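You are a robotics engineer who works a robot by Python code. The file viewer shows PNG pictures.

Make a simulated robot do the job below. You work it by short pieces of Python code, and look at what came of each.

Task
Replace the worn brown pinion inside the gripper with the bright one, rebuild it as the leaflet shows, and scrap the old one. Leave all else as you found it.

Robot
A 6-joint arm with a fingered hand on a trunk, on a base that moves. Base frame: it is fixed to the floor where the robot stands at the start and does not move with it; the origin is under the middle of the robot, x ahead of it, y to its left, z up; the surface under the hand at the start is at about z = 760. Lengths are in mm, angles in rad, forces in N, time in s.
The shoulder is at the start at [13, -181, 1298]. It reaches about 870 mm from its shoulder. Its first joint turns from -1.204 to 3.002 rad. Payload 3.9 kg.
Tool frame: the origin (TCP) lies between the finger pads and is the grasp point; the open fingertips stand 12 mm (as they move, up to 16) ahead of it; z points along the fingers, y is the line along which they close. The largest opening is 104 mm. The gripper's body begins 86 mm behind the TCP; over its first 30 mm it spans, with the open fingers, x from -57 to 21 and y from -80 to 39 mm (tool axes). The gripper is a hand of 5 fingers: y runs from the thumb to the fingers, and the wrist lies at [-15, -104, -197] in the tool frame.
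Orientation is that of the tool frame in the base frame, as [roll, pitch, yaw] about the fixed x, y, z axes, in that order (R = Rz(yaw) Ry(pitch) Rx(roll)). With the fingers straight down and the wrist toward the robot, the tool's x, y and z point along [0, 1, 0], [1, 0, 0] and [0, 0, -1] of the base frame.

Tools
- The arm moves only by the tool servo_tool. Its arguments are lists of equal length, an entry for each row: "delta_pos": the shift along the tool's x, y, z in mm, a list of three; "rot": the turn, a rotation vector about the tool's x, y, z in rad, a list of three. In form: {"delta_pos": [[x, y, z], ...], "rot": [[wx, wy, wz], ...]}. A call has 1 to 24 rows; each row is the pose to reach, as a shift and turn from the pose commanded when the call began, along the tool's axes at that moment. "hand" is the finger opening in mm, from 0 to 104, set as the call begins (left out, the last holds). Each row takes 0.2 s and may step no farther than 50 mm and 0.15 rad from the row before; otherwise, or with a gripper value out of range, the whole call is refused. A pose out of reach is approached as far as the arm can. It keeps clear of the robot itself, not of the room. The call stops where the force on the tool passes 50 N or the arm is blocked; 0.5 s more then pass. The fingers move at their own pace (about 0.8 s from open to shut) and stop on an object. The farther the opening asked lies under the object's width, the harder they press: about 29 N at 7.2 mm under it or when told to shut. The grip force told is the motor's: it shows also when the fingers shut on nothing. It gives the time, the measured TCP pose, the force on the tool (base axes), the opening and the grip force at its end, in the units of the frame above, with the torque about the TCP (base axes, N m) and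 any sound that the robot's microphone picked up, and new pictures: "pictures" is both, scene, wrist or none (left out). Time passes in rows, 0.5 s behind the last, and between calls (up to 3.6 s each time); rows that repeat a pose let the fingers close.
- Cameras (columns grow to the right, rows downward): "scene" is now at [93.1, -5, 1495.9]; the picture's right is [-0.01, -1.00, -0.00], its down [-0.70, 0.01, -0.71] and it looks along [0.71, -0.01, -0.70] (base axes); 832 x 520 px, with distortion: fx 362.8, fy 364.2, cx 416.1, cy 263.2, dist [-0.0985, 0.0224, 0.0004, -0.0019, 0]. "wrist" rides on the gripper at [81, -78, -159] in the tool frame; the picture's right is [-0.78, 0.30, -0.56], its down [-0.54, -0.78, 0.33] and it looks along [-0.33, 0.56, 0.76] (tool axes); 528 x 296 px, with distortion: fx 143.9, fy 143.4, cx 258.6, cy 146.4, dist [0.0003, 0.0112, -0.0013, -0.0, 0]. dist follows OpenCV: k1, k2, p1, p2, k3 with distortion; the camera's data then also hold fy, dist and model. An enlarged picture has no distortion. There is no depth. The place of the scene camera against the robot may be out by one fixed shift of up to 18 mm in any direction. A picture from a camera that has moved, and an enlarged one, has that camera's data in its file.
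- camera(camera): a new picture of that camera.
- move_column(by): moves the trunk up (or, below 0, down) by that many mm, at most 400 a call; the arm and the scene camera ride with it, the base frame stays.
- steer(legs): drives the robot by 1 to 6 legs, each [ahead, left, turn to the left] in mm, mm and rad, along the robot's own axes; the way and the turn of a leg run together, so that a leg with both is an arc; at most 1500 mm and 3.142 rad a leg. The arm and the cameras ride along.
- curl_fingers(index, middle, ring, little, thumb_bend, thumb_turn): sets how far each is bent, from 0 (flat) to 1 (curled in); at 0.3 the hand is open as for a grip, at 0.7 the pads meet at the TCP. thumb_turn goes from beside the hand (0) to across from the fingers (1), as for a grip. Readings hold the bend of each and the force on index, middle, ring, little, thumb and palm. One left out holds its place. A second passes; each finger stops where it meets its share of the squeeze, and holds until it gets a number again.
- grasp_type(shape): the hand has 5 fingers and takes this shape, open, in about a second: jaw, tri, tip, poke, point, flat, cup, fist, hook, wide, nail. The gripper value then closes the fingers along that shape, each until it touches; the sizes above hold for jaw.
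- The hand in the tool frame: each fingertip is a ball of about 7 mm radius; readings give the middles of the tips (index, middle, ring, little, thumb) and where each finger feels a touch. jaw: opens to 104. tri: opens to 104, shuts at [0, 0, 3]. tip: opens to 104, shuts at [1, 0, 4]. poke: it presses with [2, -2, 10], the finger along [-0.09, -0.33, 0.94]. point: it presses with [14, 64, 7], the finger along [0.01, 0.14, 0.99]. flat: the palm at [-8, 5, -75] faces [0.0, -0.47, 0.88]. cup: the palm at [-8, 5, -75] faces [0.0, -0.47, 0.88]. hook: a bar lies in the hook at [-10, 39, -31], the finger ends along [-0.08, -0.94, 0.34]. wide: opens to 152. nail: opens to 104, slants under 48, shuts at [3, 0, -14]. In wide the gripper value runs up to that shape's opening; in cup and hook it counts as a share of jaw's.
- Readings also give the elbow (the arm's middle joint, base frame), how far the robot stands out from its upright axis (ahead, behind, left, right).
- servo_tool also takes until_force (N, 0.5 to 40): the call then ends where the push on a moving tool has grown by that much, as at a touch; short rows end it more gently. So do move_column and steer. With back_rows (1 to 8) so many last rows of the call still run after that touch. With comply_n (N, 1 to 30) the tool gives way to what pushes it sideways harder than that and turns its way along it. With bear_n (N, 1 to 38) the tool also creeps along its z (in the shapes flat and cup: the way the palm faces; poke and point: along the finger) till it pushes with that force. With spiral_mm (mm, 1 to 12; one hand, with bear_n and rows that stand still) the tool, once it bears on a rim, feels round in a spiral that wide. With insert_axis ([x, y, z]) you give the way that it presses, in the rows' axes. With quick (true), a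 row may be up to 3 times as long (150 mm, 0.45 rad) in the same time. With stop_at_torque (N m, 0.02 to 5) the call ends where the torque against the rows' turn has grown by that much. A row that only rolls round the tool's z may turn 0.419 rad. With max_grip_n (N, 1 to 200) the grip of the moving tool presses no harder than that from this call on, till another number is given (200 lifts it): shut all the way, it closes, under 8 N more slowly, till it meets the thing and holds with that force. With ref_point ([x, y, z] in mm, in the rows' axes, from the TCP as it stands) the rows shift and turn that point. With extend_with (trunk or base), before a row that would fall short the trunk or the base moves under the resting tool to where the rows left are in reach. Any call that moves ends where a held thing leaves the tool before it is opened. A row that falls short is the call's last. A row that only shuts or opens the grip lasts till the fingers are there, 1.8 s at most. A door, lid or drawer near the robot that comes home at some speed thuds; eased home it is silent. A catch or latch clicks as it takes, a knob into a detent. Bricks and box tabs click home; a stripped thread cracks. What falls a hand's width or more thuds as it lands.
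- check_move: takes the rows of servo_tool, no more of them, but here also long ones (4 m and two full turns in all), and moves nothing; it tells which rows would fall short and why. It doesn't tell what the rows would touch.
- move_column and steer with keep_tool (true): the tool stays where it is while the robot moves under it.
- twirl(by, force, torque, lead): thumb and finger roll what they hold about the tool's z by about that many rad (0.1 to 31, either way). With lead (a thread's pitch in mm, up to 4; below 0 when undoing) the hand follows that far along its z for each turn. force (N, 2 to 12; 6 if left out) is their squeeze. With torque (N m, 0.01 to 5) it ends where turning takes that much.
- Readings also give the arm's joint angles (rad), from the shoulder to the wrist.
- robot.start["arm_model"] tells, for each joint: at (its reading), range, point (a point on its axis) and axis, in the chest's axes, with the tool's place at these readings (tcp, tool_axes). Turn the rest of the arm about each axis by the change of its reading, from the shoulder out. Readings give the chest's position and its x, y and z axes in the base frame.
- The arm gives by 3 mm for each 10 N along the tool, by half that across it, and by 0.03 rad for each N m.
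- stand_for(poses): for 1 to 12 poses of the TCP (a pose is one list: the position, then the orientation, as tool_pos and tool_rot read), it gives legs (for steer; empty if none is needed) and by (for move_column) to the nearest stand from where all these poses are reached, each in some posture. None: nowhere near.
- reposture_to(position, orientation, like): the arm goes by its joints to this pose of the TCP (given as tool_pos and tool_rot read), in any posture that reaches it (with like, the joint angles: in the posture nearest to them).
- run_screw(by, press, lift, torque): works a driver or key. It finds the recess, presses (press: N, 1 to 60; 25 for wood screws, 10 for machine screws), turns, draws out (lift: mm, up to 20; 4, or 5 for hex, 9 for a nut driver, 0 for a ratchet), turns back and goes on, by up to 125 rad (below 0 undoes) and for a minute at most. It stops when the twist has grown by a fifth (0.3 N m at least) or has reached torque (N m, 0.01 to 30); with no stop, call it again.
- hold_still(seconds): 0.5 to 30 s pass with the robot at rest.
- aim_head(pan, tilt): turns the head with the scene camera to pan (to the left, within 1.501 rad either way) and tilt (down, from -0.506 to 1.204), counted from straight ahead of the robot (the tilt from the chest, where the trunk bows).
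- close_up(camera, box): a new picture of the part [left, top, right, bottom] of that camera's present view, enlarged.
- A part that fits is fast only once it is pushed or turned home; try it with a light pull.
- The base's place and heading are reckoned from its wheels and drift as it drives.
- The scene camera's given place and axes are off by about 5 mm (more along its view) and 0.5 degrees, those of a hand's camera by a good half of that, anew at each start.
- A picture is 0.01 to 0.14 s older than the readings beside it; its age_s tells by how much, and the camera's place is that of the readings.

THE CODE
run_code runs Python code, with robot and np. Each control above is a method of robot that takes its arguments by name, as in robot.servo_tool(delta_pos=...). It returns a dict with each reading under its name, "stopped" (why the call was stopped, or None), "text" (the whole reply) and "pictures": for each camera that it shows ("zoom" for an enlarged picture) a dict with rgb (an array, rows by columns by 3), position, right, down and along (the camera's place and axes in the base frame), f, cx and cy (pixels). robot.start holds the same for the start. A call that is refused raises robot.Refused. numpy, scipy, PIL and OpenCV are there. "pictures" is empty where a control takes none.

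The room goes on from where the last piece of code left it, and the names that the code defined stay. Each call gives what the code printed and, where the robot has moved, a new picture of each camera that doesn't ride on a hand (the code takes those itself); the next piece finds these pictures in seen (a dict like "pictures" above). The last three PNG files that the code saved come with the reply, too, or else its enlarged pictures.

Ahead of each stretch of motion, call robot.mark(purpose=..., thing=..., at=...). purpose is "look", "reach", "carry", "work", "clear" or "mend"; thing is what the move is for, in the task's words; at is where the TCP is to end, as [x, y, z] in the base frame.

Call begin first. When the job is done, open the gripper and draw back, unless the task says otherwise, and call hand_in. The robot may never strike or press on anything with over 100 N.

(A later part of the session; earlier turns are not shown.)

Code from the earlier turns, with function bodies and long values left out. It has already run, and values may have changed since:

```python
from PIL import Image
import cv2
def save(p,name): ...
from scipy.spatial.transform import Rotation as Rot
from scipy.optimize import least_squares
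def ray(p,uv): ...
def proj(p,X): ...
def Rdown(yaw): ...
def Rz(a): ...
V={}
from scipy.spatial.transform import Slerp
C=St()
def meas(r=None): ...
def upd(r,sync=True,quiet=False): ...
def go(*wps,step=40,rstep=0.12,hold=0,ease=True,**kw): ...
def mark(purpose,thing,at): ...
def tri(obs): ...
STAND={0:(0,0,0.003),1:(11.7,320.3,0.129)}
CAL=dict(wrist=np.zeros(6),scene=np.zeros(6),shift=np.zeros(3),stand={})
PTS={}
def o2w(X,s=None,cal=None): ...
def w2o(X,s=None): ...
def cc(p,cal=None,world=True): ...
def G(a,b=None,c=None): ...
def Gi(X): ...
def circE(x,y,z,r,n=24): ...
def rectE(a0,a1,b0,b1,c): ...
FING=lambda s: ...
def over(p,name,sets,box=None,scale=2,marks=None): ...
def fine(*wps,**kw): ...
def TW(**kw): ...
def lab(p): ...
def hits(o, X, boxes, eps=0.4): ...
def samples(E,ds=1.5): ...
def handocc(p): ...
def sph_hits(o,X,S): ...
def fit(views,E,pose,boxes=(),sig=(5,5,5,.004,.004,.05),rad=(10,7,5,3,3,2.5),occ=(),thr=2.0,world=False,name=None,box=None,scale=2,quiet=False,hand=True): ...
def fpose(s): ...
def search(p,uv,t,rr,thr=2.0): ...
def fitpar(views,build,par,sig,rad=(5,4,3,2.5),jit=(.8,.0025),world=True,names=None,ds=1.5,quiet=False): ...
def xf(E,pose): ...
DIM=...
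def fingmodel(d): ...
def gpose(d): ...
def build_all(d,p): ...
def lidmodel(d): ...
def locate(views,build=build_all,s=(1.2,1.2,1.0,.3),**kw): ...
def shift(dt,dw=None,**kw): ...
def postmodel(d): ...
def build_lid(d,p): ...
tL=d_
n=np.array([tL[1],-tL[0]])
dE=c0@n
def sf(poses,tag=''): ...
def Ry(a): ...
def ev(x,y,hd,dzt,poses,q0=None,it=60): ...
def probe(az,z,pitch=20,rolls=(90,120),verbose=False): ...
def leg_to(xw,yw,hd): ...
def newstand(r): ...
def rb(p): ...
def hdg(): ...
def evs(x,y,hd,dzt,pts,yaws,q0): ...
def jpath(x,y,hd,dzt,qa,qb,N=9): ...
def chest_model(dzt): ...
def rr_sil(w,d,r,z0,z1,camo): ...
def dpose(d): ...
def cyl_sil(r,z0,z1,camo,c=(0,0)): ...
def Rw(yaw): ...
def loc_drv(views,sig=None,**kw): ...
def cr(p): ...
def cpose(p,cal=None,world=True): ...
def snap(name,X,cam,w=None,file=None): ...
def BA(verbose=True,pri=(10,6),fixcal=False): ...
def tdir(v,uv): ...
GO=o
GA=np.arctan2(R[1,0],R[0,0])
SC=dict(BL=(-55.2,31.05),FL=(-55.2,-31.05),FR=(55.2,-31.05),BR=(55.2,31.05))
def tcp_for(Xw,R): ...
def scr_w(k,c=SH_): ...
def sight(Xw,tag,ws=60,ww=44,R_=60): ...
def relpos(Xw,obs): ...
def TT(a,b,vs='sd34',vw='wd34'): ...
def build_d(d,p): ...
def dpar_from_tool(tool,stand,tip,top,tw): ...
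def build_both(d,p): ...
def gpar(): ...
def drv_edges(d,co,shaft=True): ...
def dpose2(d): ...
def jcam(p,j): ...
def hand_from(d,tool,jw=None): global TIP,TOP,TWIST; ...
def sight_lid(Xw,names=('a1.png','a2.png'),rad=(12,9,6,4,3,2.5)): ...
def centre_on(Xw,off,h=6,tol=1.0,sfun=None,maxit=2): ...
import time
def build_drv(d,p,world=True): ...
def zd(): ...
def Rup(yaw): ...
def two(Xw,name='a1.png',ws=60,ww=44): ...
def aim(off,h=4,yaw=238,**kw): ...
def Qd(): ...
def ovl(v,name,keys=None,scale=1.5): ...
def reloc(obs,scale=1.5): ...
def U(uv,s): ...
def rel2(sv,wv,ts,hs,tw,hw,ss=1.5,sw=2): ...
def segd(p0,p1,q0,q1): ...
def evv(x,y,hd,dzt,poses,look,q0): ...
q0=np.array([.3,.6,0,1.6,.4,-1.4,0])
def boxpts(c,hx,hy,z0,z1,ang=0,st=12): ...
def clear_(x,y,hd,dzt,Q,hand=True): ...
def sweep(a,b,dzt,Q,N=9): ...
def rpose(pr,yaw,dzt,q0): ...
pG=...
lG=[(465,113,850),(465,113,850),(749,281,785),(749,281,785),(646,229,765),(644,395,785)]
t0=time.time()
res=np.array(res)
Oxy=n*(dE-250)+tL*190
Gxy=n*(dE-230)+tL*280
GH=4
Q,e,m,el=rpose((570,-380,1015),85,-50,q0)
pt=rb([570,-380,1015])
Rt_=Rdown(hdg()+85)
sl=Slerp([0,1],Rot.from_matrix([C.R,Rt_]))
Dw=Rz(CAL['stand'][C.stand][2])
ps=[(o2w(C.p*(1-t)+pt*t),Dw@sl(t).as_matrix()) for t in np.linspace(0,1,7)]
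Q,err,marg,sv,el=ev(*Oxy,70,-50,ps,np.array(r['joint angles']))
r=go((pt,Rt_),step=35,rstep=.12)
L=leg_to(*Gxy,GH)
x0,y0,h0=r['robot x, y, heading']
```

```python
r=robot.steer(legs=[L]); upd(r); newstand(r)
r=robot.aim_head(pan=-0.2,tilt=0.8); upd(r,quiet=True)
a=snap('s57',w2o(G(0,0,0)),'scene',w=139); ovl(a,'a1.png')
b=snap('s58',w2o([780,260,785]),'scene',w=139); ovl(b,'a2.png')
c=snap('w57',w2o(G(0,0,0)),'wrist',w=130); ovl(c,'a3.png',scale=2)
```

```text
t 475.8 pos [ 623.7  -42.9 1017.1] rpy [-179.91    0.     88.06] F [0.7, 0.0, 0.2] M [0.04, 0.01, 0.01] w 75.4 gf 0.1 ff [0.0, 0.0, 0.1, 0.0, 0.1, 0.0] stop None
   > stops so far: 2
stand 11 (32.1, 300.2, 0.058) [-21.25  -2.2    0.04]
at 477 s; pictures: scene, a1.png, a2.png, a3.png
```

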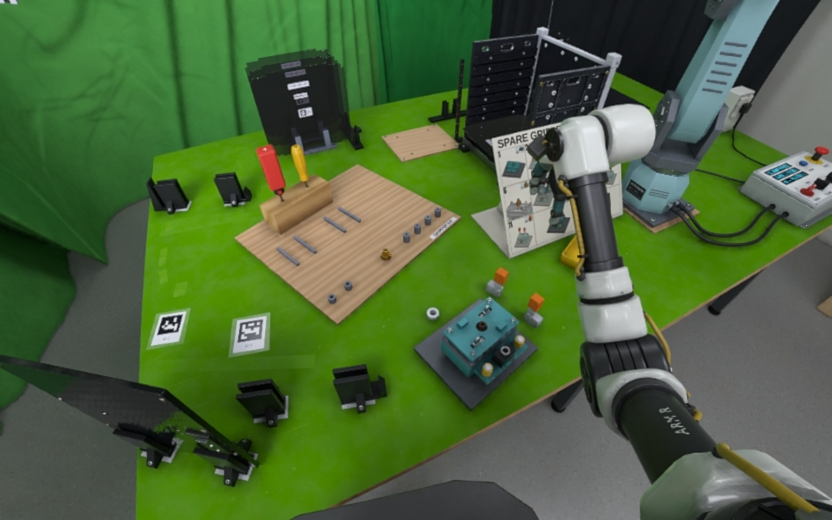

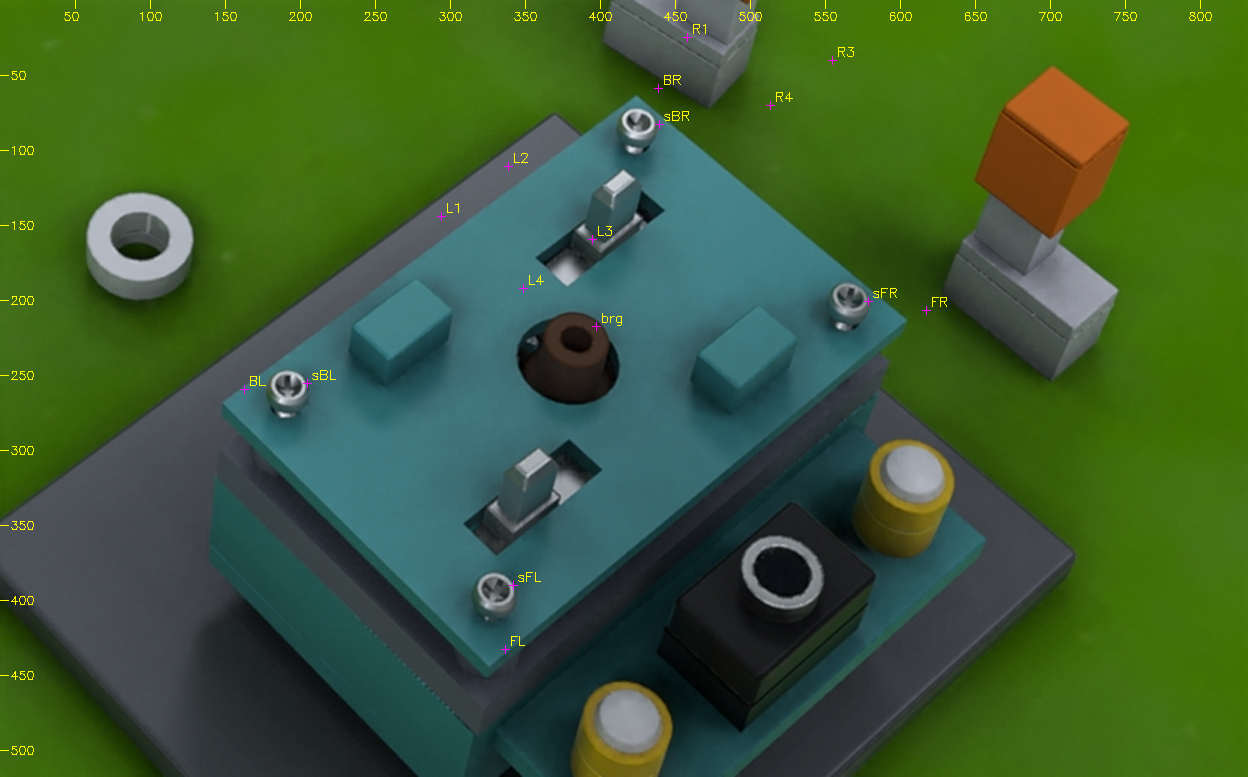

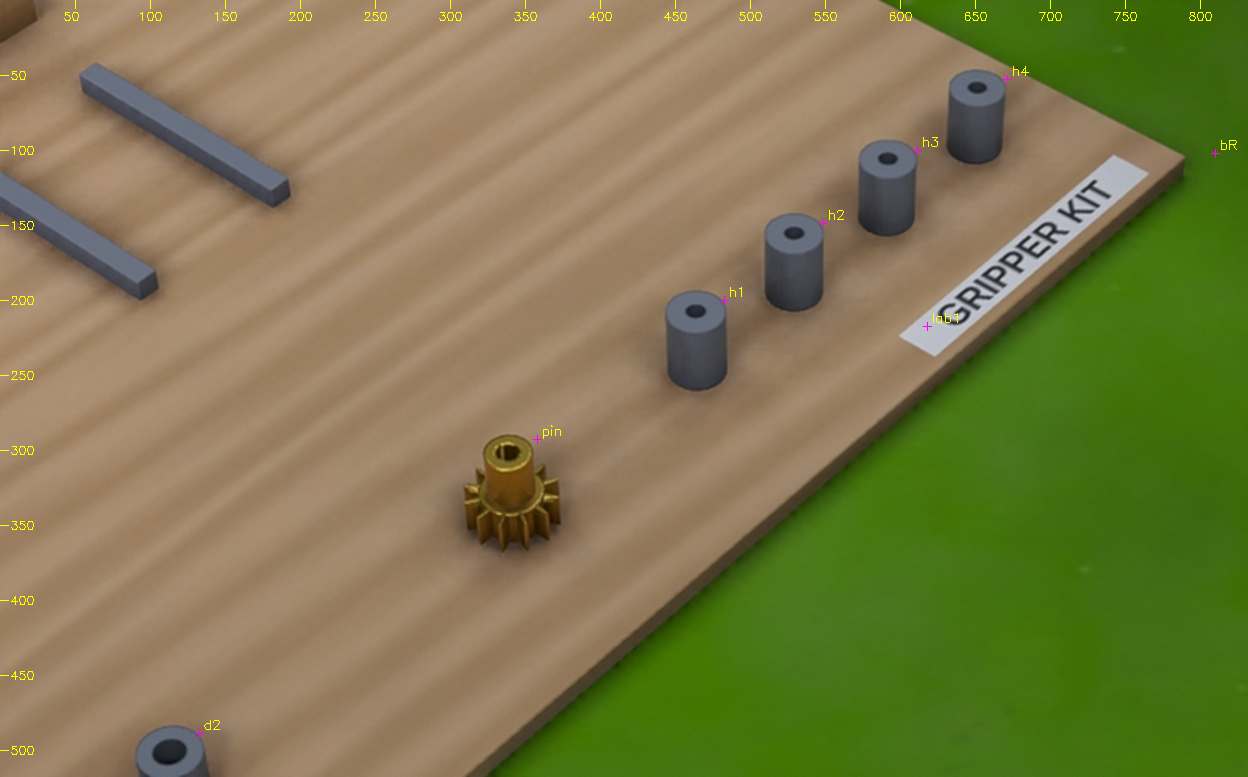

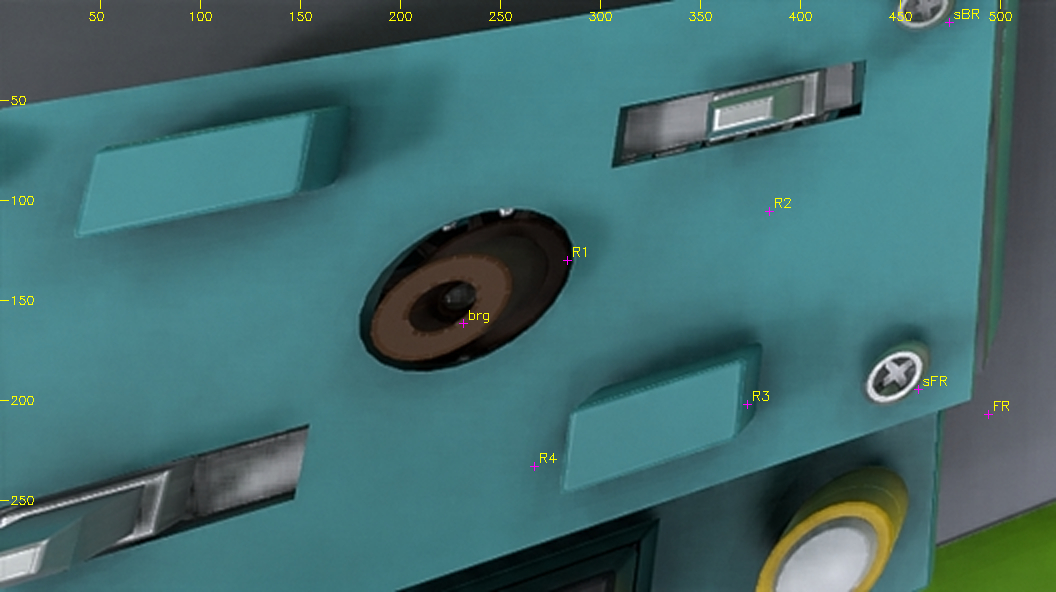

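```python
reloc({'s57':dict(BL=(222,406),BR=(636,96),FR=(906,321),FL=(487,662)),'s58':dict(h1=(696,311),h2=(794,233),h3=(888,158),h4=(977,87),pin=(508,452),bR=(1185,157),lab1=(899,336))})
print(DIM)
c=snap('w58',w2o(G(0,0,0)),'wrist',w=40); b=snap('s59',w2o(PTS['pin']-[0,0,8]),'scene',w=40)
def stretch(v,g=0.6):
    im=v['rgb'].astype(float); return (255*(im/im.max())**g).astype(np.uint8)
Image.fromarray(np.hstack([cv2.resize(stretch(b),(832,520)),cv2.resize(stretch(c),(928,520))])).save('a1.png')
```

```text
stand 11 change [  4.56   0.07 -11.41] rms mm 0.25 world [ 15.4  298.08] 4.902451853501782 gap 224.00515263230673
{'L': 65.4, 'W': 40.25, 'la0': np.float64(16.317909306031364), 'la1': np.float64(35.835024211176666), 'lb0': np.float64(20.336668302960785), 'lb1': np.float64(31.711931762106712), 'lh': np.float64(11.055602203492954), 'sa0': np.float64(14.08625030891739), 'sa1': np.float64(46.14927219774022), 'sb0': np.float64(13.66510414319745), 'sb1': np.float64(23.442659260459784), 'br': np.float64(13.59361697366655), 'bh': np.float64(8.885437727869705), 'fa': np.float64(35.087707661946645), 'fb': np.float64(8.363278942391503), 'fc': np.float64(1.631620721953868), 'fw': np.float64(9.048055769355217), 'fl': np.float64(17.20269695392056), 'fh': np.float64(23.10587167350202), 'pw': np.float64(9.481553512325215), 'pl': np.float64(11.605474256345529), 'p0': np.float64(46.52142250177026), 'p1': np.float64(74.80474984076133), 'nw': np.float64(6.048812776256564), 'nl': np.float64(8.083210760493124), 'sca': 55, 'scb': 31, 'scr': 4, 'sch': 2, 'x': np.float64(466.0862829680364), 'y': np.float64(112.51952043767365), 'z': np.float64(852.401379068648), 'yaw': np.float64(-57.40248633825548), 'lt': 4.6}
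at 477 s; pictures: a1.png
```

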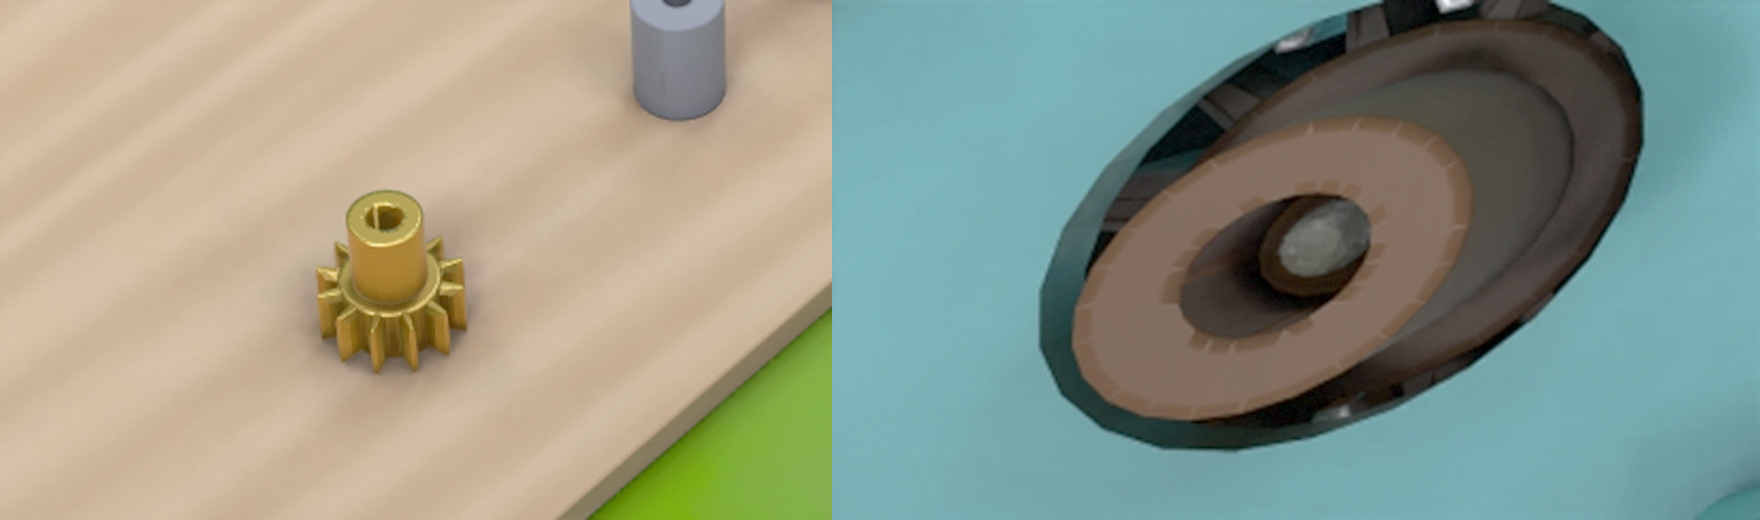

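```python
qs=cc(V['s57']); qw=cc(V['w57'])
X,e=tri([(qs,U((912,470),1.5)),(qw,U((835,572),2))]); print('lamp',Gi(X),e)
def ona(q,uv,k,val):
    o,v=ray(q,uv); o2=Gi(o); v2=Gi(o+v)-o2; return o2+v2*(val-o2[k])/v2[k]
print('lens',ona(qs,U((782,573),1.5),0,0),'housing corner',ona(qs,U((484,712),1.5),0,-67))
for v in (V['s57'],V['w57']): v['brg']=False
o,Rl=locate([V['s57'],V['w57']],build_lid); print(o,np.degrees(np.arctan2(Rl[1,0],Rl[0,0])))
print(C.r['fingertips'])
RG=Rw(122.7); tg=w2o(G(0,0,-2.3))-RG@[-2,0,4.3]; print(tg)
mark('reach','lid of the gripper',tg)
r=go((tg+[25,-25,75],Rw(117)),(tg+[0,0,36],RG),step=32,hand=98); print(r['fingertips'])
a=snap('s60',w2o(G(0,0,10)),'scene',w=139); c=snap('w60',w2o(G(0,0,0)),'wrist',w=190)
for v in (a,c): v['brg']=False
save(a,'a1.png'); save(c,'a2.png')
```

```text
lamp [ 48.43 -61.73 -16.57] 0.7972396190928076
lens [  0.   -62.8   -4.03] housing corner [-67.   -43.36 -10.7 ]
n [570, 282] med 0.23 x=467.36(0.06) y=111.42(0.05) z=850.17(0.12) yaw=-57.33(0.06)
[467.36 111.42 850.17] -57.32763934102051
[[5.8, 45.2, 4.3], [-10.9, 45.6, 4.0], [-28.0, 45.3, 0.5], [-41.9, 45.1, -12.4], [0.4, -46.9, 3.3]]
[475.86 104.48 854.33]
t 480.2 pos [474.3 105.3 888.6] rpy [179.85   0.29 121.07] F [-0.9, -0.1, -0.7] M [0.02, 0.02, 0.0] w 96.0 gf 0.1 ff [0.0, 0.1, 0.1, 0.0, 0.0, 0.1] stop None
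   > joints allow a turn about the tool's z of: [0.524, -1.047]
   > stops so far: 2
[[5.5, 55.8, 3.7], [-11.3, 55.8, 3.9], [-27.9, 57.1, 0.0], [-42.7, 54.7, -18.2], [-0.2, -55.4, 3.2]]
at 480 s; pictures: scene, a1.png, a2.png
```

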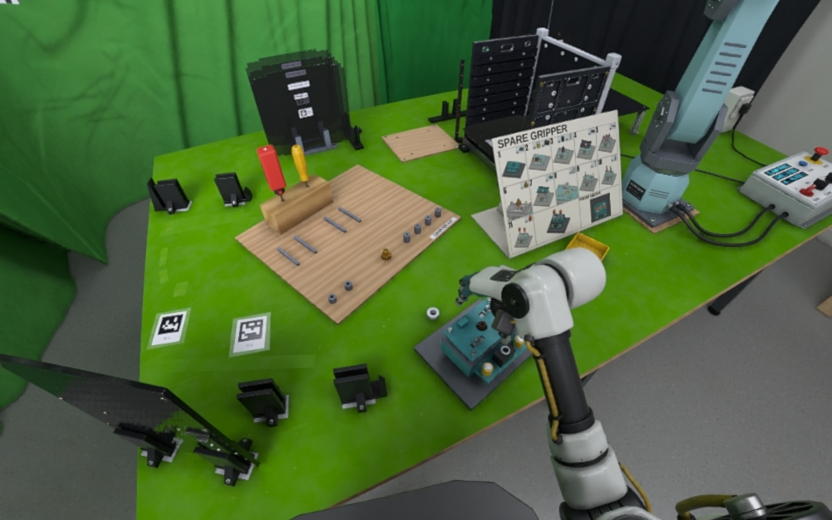

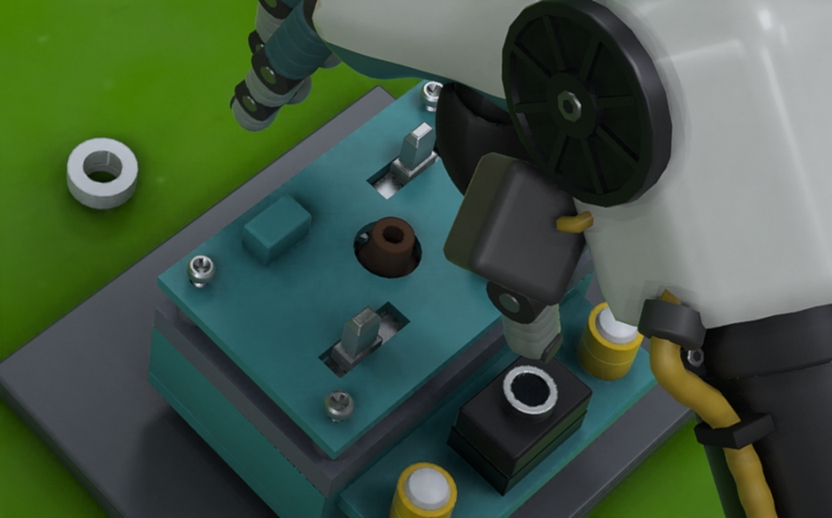

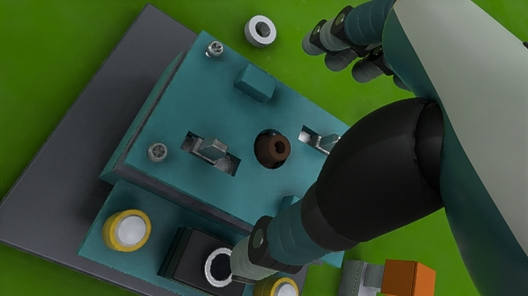

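```python
qs=cc(V['s60']); qw=cc(V['w60'])
c2=snap('w61',w2o(G(0,-55,-5)),'wrist',w=70); a2=snap('s61',w2o(G(0,-55,-5)),'scene',w=70)
ovl(a2,'a1.png',keys=['x']); ovl(c2,'a2.png',keys=['x'],scale=2)
X,e=tri([(qs,(530,390)),(qw,(222,268))]); print('lens',Gi(X),e)
o,Rl=locate([V['s60'],V['w60']],build_lid); p,R=meas(); print('lid in tool',(w2o(o)-p)@R, 'yaw',np.degrees(np.arctan2(Rl[1,0],Rl[0,0])))
```

```text
lens [ 10.95 -58.68 -21.93] 0.9093644346730947
n [342, 218] med 0.34 x=466.91(0.21) y=111.51(0.09) z=851.02(0.39) yaw=-57.40(0.10)
lid in tool [-5.34  1.24 37.61] yaw -57.40083426930241
at 480 s; pictures: a1.png, a2.png
```

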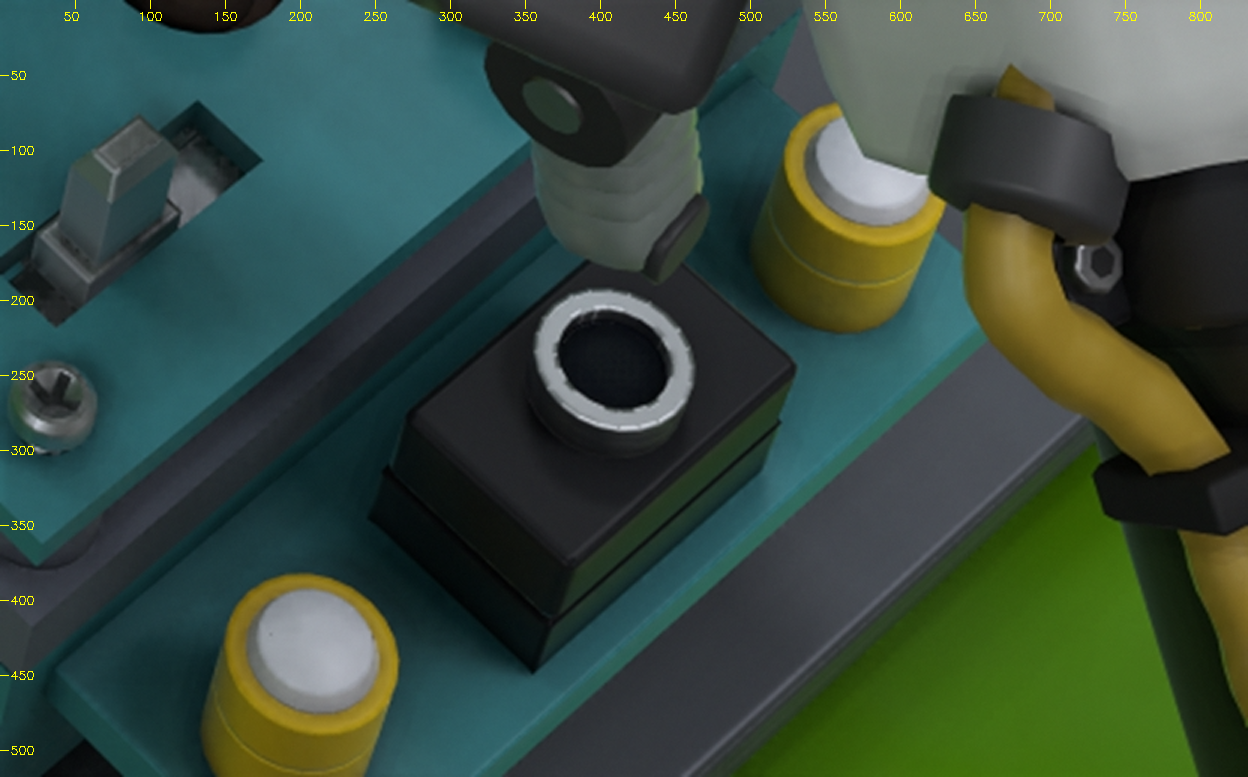

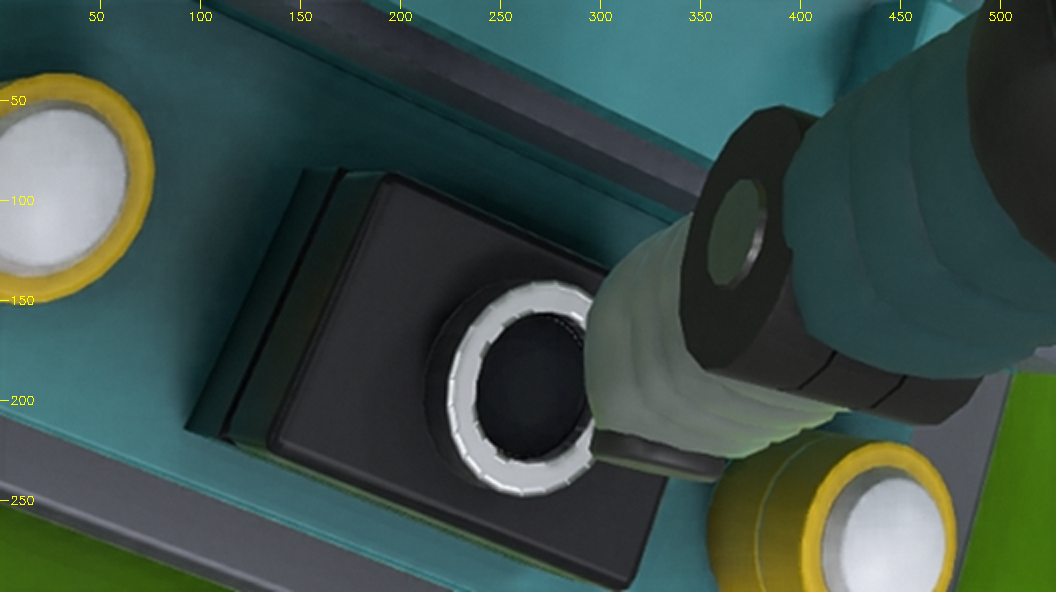

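```python
qs=cc(V['s61']); qw=cc(V['w61'])
for nm,us,uw in (('lens',(613,360),(540,388)),('lampL',(314,648),(50,188)),('lampR',(872,165),(890,548)),('box',(570,562),(272,440)),('box2',(412,412),(388,176))):
    X,e=tri([(qs,U(us,1.5)),(qw,U(uw,2))]); print(nm,Gi(X).round(1),round(e,1))
```

```text
lens [ 10.9 -58.5 -22.1] 0.8
lampL [-38.7 -59.5 -25.5] 0.1
lampR [ 54.4 -59.6 -24.4] 1.5
box [-10.7 -70.8 -24. ] 0.2
box2 [-10.  -47.3 -25.3] 0.2
at 480 s; pictures: none, as the robot has not moved
```

```python
Lc=w2o((o+GO)/2); Lc[2]=852.2
tg=Lc-RG@[-15,0,1.0]; print(tg)
r=go((tg+[0,0,16],RG),step=12,quiet=True)
r=go((tg,RG),step=4,until_force=4); p,R=meas(); print('lid top in tool',(Lc-p)@R)
a=snap('s62',w2o(G(0,0,0)),'scene',w=139); c=snap('w62',w2o(G(0,0,0)),'wrist',w=190)
for v in (a,c): v['brg']=False
save(a,'a1.png'); save(c,'a2.png')
o2,Rl=locate([a,c],build_lid); print('lid in tool',(w2o(o2)-p)@R)
```

```text
[469.84 114.85 853.2 ]
t 482.7 pos [470.1 114.6 852. ] rpy [179.85   0.29 121.07] F [-0.4, -0.3, 0.3] M [-0.03, 0.03, 0.02] w 96.0 gf 0.0 ff [0.0, 0.1, 0.1, 0.0, 0.7, 0.0] stop None
   > touch: [-, -, -, -, [-0.2, -57.2, 9.9]]
   > joints allow a turn about the tool's z of: [0.349, -1.222]
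   > stops so far: 2
lid top in tool [-14.65  -0.08  -0.13]
n [209, 183] med 0.45 x=465.66(0.29) y=111.95(0.12) z=852.82(0.50) yaw=-57.47(0.15)
lid in tool [-14.61  -0.68  -0.75]
at 483 s; pictures: scene, a1.png, a2.png
```

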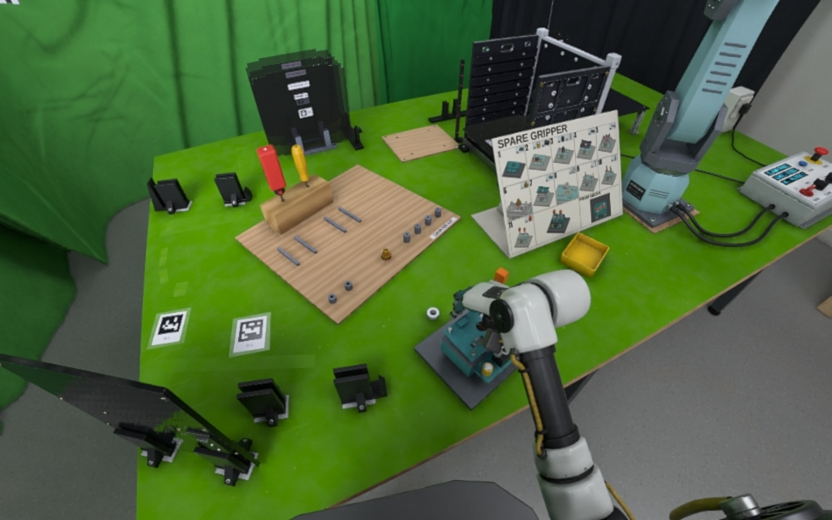

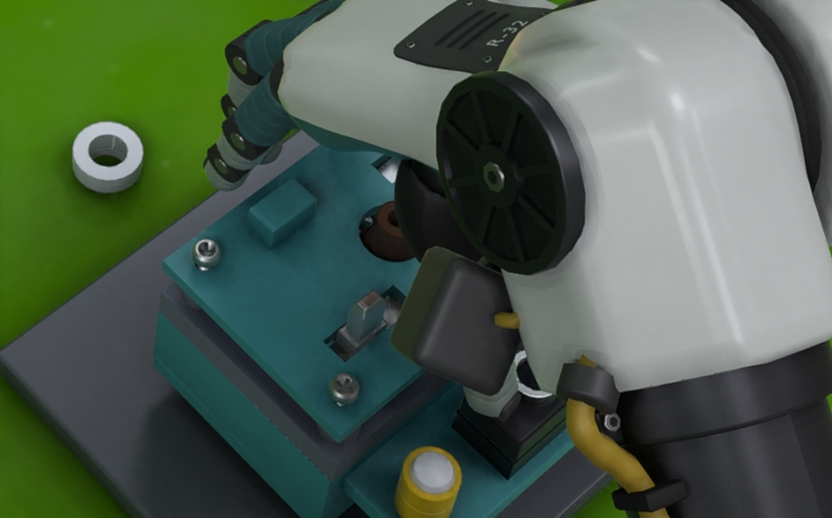

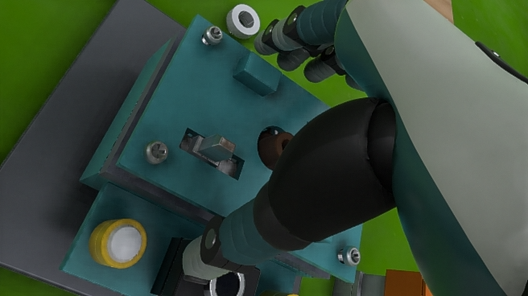

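```python
r=go((C.p+[0,0,2.0],),quiet=True)
print(meas()[0])
r=go((C.p,),hold=4,hand=0,max_grip_n=15); print(r['fingertips'])
p,R=meas(); a=snap('s63',w2o(G(0,0,0)),'scene',w=139); c=snap('w63',w2o(G(0,0,0)),'wrist',w=190)
for v in (a,c): v['brg']=False
save(a,'a1.png'); save(c,'a2.png')
o2,Rl=locate([a,c],build_lid); print('lid in tool',(w2o(o2)-p)@R)
```

```text
[471.2 113.2 854. ]
t 485.9 pos [471.7 113.3 854. ] rpy [179.74   0.29 121.18] F [1.6, 0.2, 0.0] M [0.02, -0.07, 0.1] w 82.4 gf 15.0 ff [6.1, 4.2, 2.6, 0.0, 11.3, 0.0] stop None
   > mean force: [0.87, 0.52, 0.12]
   > touch: [[6.1, 37.4, 4.0], [-11.0, 37.0, 4.8], [-27.2, 38.6, 0.2], -, [0.0, -42.5, 1.5]]
   > joints allow a turn about the tool's z of: [0.349, -1.047]
   > stops so far: 2
[[6.2, 41.5, 4.0], [-11.1, 43.4, 3.1], [-26.8, 43.4, -0.1], [-42.2, 48.7, -15.9], [0.8, -48.4, 4.0]]
n [133, 241] med 0.25 x=466.21(0.22) y=111.91(0.11) z=852.82(0.37) yaw=-57.15(0.16)
lid in tool [-12.99  -0.97   1.24]
at 487 s; pictures: scene, a1.png, a2.png
```

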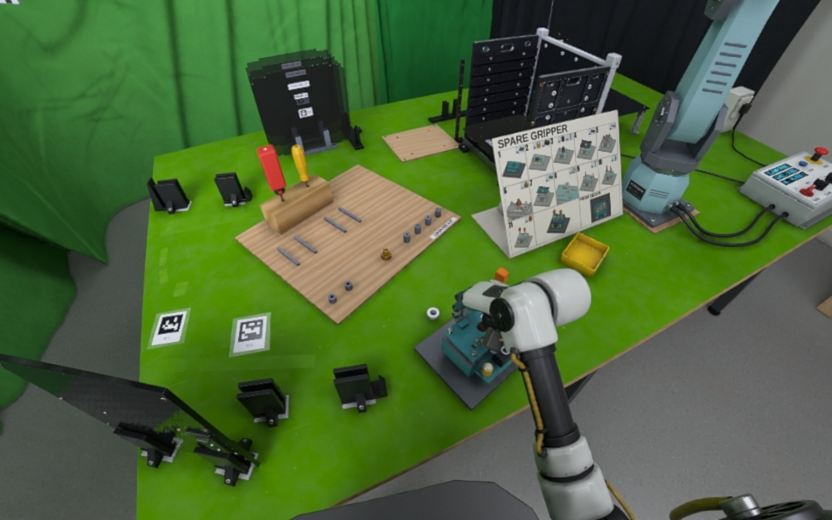

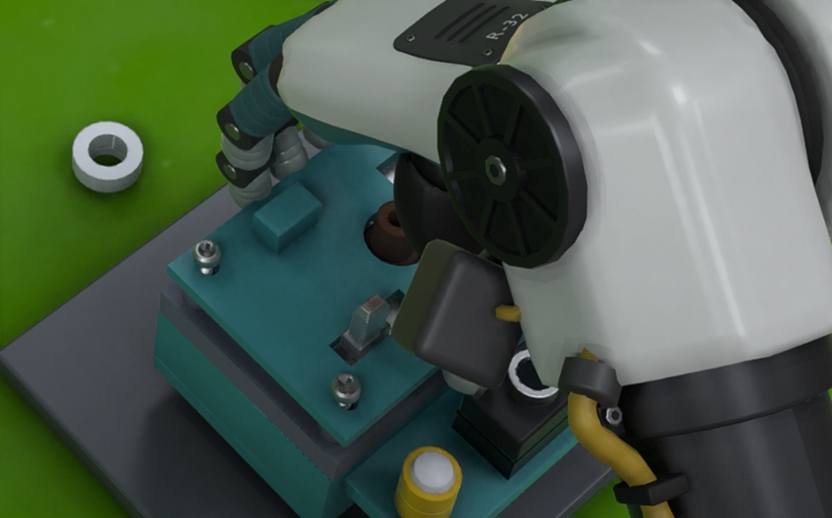

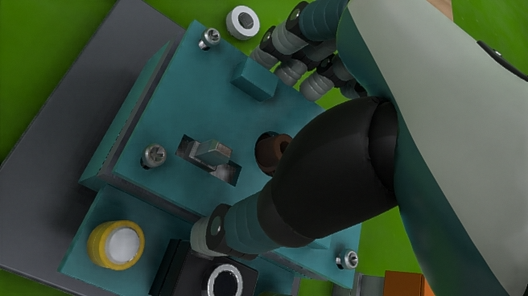

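```python
mark('carry','lid with its screws',C.p+[0,0,40])
PLID=C.p.copy()
r=go((C.p+[0,0,14],),step=2.5,ease=False,until_force=4.5); print(r['stopped'])
p,R=meas(); a=snap('s64',w2o(G(0,0,10)),'scene',w=139); c=snap('w64',w2o(G(0,0,10)),'wrist',w=190)
save(a,'a1.png'); save(c,'a2.png')
```

```text
t 488.4 pos [470.2 115.1 867.1] rpy [179.85   0.29 121.18] F [1.3, -0.7, -1.4] M [0.04, -0.05, 0.06] w 81.3 gf 15.2 ff [6.3, 4.3, 1.0, 0.0, 10.8, 0.1] stop None
   > touch: [[6.1, 38.4, 4.0], [-10.4, 37.9, 4.0], [-27.1, 37.9, 5.8], -, [1.4, -42.0, 2.0]]
   > joints allow a turn about the tool's z of: [0.349, -1.047]
   > stops so far: 2
None
at 490 s; pictures: scene, a1.png, a2.png
```

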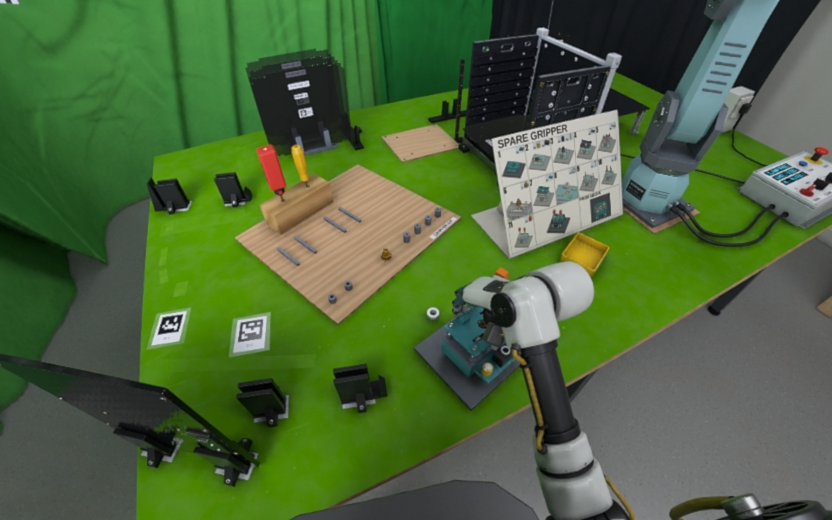

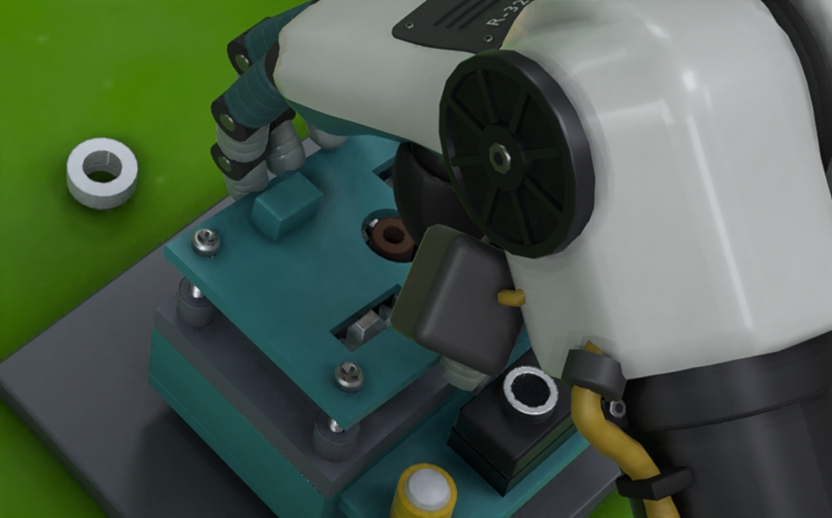

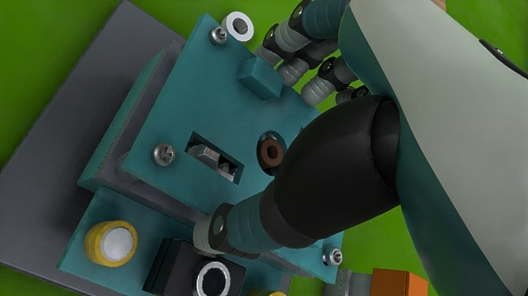

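```python
r=go((C.p+[0,0,16],),step=4,ease=False,until_force=4); print(r['stopped'])
p,R=meas(); a=snap('s65',w2o(G(-20,0,10)),'scene',w=110); c=snap('w65',w2o(G(-20,0,15)),'wrist',w=160)
save(a,'a1.png'); save(c,'a2.png')
```

```text
t 491.2 pos [469.9 114.  884.7] rpy [179.85   0.29 121.07] F [-0.2, 0.3, -2.3] M [0.02, 0.05, 0.02] w 80.9 gf 14.6 ff [6.1, 5.0, 0.8, 0.1, 11.3, 0.0] stop None
   > touch: [[5.7, 37.9, 4.0], [-10.4, 38.5, 2.7], [-26.9, 38.5, 6.7], -, [-0.5, -41.4, 1.9]]
   > joints allow a turn about the tool's z of: [0.349, -1.047]
   > stops so far: 2
None
at 491 s; pictures: scene, a1.png, a2.png
```

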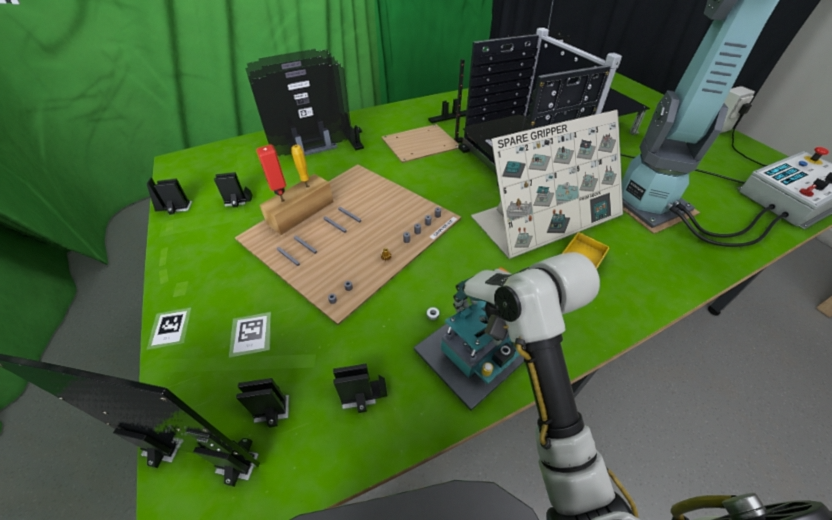

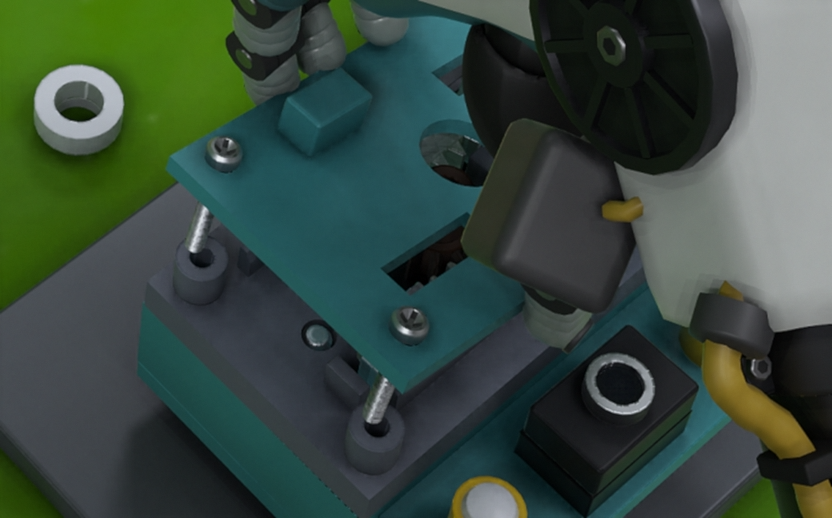

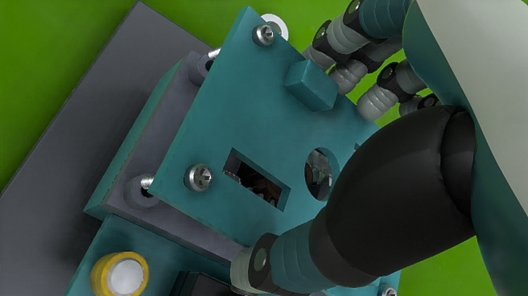

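```python
def pose6(d): return np.array([d['x'],d['y'],d['z']]),Rot.from_rotvec(np.radians([d['rx'],d['ry'],0])).as_matrix()@Rz(np.radians(d['yaw']))
def build_lid6(d,p):
    o,R=pose6(d); E,B=lidmodel(d); E=E+circE(0,0,0,d.get('hr',11.2))
    return xf(E,(o,R)),[((o,R),B)]
def fit_lid(vs,o,Rl,s=(2,2,2,1,2.5,2.5),rad=(12,9,6,4,3,2.5),**kw):
    yaw=np.arctan2(Rl[1,0],Rl[0,0]); rv=np.degrees(Rot.from_matrix(Rl@Rz(-yaw)).as_rotvec())
    d=dict(DIM,x=o[0],y=o[1],z=o[2],yaw=np.degrees(yaw),rx=rv[0],ry=rv[1])
    d=fitpar(vs,build_lid6,d,dict(zip(('x','y','z','yaw','rx','ry'),s)),jit=None,rad=rad,**kw); return pose6(d)
o0=o2w(p+R@[-13.5,-1.5,2]); a=snap('s66',w2o(G(0,0,25)),'scene',w=139); c=snap('w66',w2o(G(0,0,30)),'wrist',w=200)
ol,Rl=fit_lid([a,c],o0,Rz(GA))
def intool(o,Rl):
    p,R=meas(); return (w2o(o)-p)@R, R.T@Rz(-CAL['stand'][C.stand][2])@Rl
LT=intool(ol,Rl); print(LT)
def draw(v,E,name,scale=1.5):
    q=cc(v); im=cv2.resize(v['rgb'],None,fx=scale,fy=scale,interpolation=cv2.INTER_CUBIC)
    for e in E:
        u=(proj(q,np.array(e))+.5)*scale-.5; cv2.line(im,tuple((u[0]*8).astype(int)),tuple((u[1]*8).astype(int)),(255,0,255),1,cv2.LINE_AA,3)
    Image.fromarray(im).save(name)
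E=xf(lidmodel(DIM)[0]+circE(0,0,0,11.2)+[(np.array([sa*55.2,sb*31.05,0]),np.array([sa*55.2,sb*31.05,-30])) for sa in (1,-1) for sb in (1,-1)],(ol,Rl)); draw(a,E,'a1.png'); draw(c,E,'a2.png',2)
bx=o2w([*STAND[C.stand][:2],0])
for hd in (5,10,15,20,25):
    ps=[((465,113,850),122.7),((465,113,900),122.7),((749,281,785),120),((749,281,830),120),((640,400,792),133),((640,400,850),133)]
    Q,err,marg,sv,el=ev(bx[0],bx[1],hd,-50,ps,q0); print(hd,err.round(0),marg.round(2),sv.round(0),clear_(bx[0],bx[1],hd,-50,Q[2:],hand=False))
```

```text
n [146, 249] med 0.93 x=467.65(0.45) y=107.93(0.17) z=882.97(0.92) yaw=-58.17(0.30) rx=1.09(0.90) ry=-2.49(0.72)
(array([-18.64,  -0.7 ,   1.82]), array([[-1.  , -0.01,  0.  ],
       [-0.01,  1.  , -0.04],
       [-0.  , -0.04, -1.  ]]))
5 [ 0.  0. 31. 17.  0.  6.] [0.41 0.31 0.21 0.24 0.02 0.  ] [70. 59.  4.  7. 61. 80.] {'A': 47}
10 [ 0.  0. 17.  3.  0.  0.] [0.34 0.24 0.16 0.22 0.09 0.07] [63. 51.  3.  4. 77. 92.] {'A': 32}
15 [0. 0. 5. 0. 0. 0.] [0.29 0.19 0.1  0.41 0.17 0.15] [ 54.  36.  10.  41.  91. 103.] {'A': 19}
20 [ 0. 17.  0.  0.  0.  0.] [0.26 0.17 0.5  0.5  0.25 0.24] [ 35.   8.  37.  61. 101. 108.] {'A': 8, 'grip': 80}
25 [16. 70.  0.  0.  0.  0.] [0.29 0.11 0.59 0.6  0.34 0.34] [  6.   8.  58.  75. 103. 108.] {'A': 0, 'grip': 59}
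at 491 s; pictures: a1.png, a2.png
```

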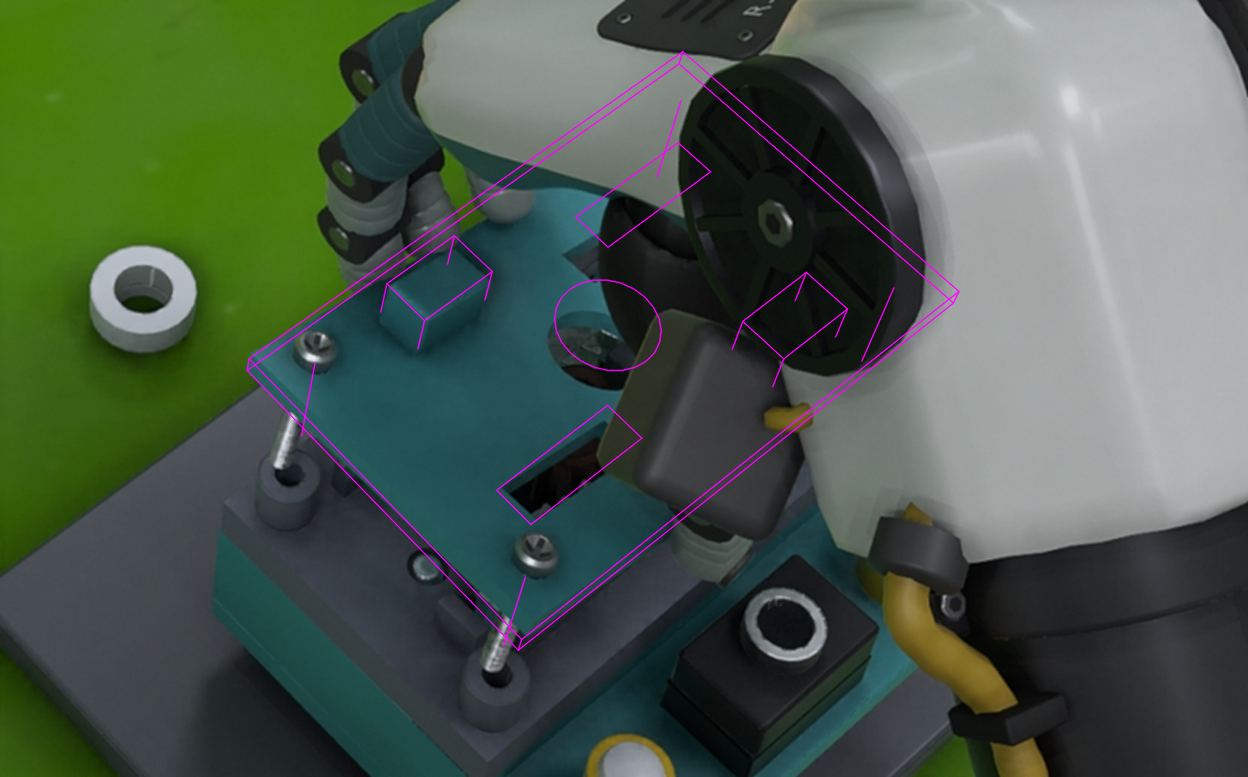

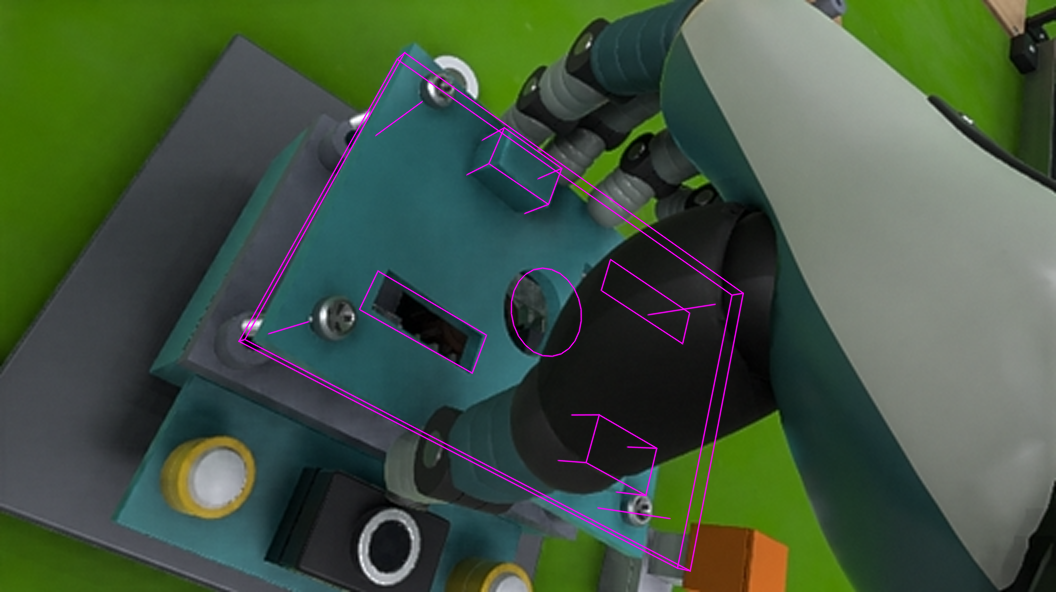

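```python
def pnp(obs,o,Rl):
    def f(x):
        R_=Rot.from_rotvec(x[3:]*.01).as_matrix()@Rl; out=[]
        for v,X,uv in obs: q=cc(v); P_=o+x[:3]+R_@np.array(X,float); out+=list((proj(q,P_)-uv)*np.linalg.norm(P_-q['position'])/q['f'])
        return np.array(out)
    s=least_squares(f,np.zeros(6),loss='soft_l1'); print('res',np.abs(f(s.x)).round(1)); return o+s.x[:3],Rot.from_rotvec(s.x[3:]*.01).as_matrix()@Rl
obs=[(a,(-65.4,40.25,0),U((248,354),1.5)),(a,(-65.4,-40.25,0),U((521,631),1.5)),(a,(-55.2,31.05,4),U((316,348),1.5)),(a,(-55.2,-31.05,4),U((537,553),1.5)),(a,(14.1,23.4,0),U((565,255),1.5)),
     (c,(-65.4,40.25,0),U((413,44),2)),(c,(65.4,-40.25,0),U((647,557),2)),(c,(-55.2,31.05,4),U((441,88),2)),(c,(-55.2,-31.05,4),U((339,318),2)),(c,(55.2,-31.05,4),U((641,510),2))]
ol,Rl=pnp(obs,ol,Rl)
ol,Rl=fit_lid([a,c],ol,Rl,rad=(5,4,3,2.5)); LT=intool(ol,Rl); print(LT, Gi(ol))
def lidE(ol,Rl,L=35): return xf(lidmodel(DIM)[0]+circE(0,0,0,11.2)+[(np.array([sa*55.2,sb*31.05,0]),np.array([sa*55.2,sb*31.05,-L])) for sa in (1,-1) for sb in (1,-1)],(ol,Rl))
E=lidE(ol,Rl); draw(a,E,'a1.png'); draw(c,E,'a2.png',2)
print({k:Gi(ol+Rl@[*SC[k],0]).round(1) for k in SC})
c3=snap('w67',w2o(G(55,-31,5)),'wrist',w=70); save(c3,'a3.png')
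```

```text
res [0.  0.9 1.3 1.9 0.3 0.5 0.7 0.2 0.5 2.7 1.  0.2 0.6 0.2 1.8 1.  2.8 0.1 0.2 0.2]
n [151, 282] med 1.03 x=467.77(0.46) y=108.68(0.23) z=879.68(0.84) yaw=-56.82(0.27) rx=6.17(0.72) ry=2.93(0.49)
(array([-18.06,  -0.2 ,   5.11]), array([[-0.99,  0.01, -0.12],
       [ 0.01,  1.  , -0.01],
       [ 0.12, -0.01, -0.99]])) [ 4.86 -0.38 27.36]
{'BL': array([-50.2,  30.2,  34.4]), 'FL': array([-49.7, -31.9,  33.4]), 'FR': array([ 59.9, -30.9,  20.4]), 'BR': array([59.5, 31.2, 21.4])}
at 491 s; pictures: a1.png, a2.png, a3.png
```

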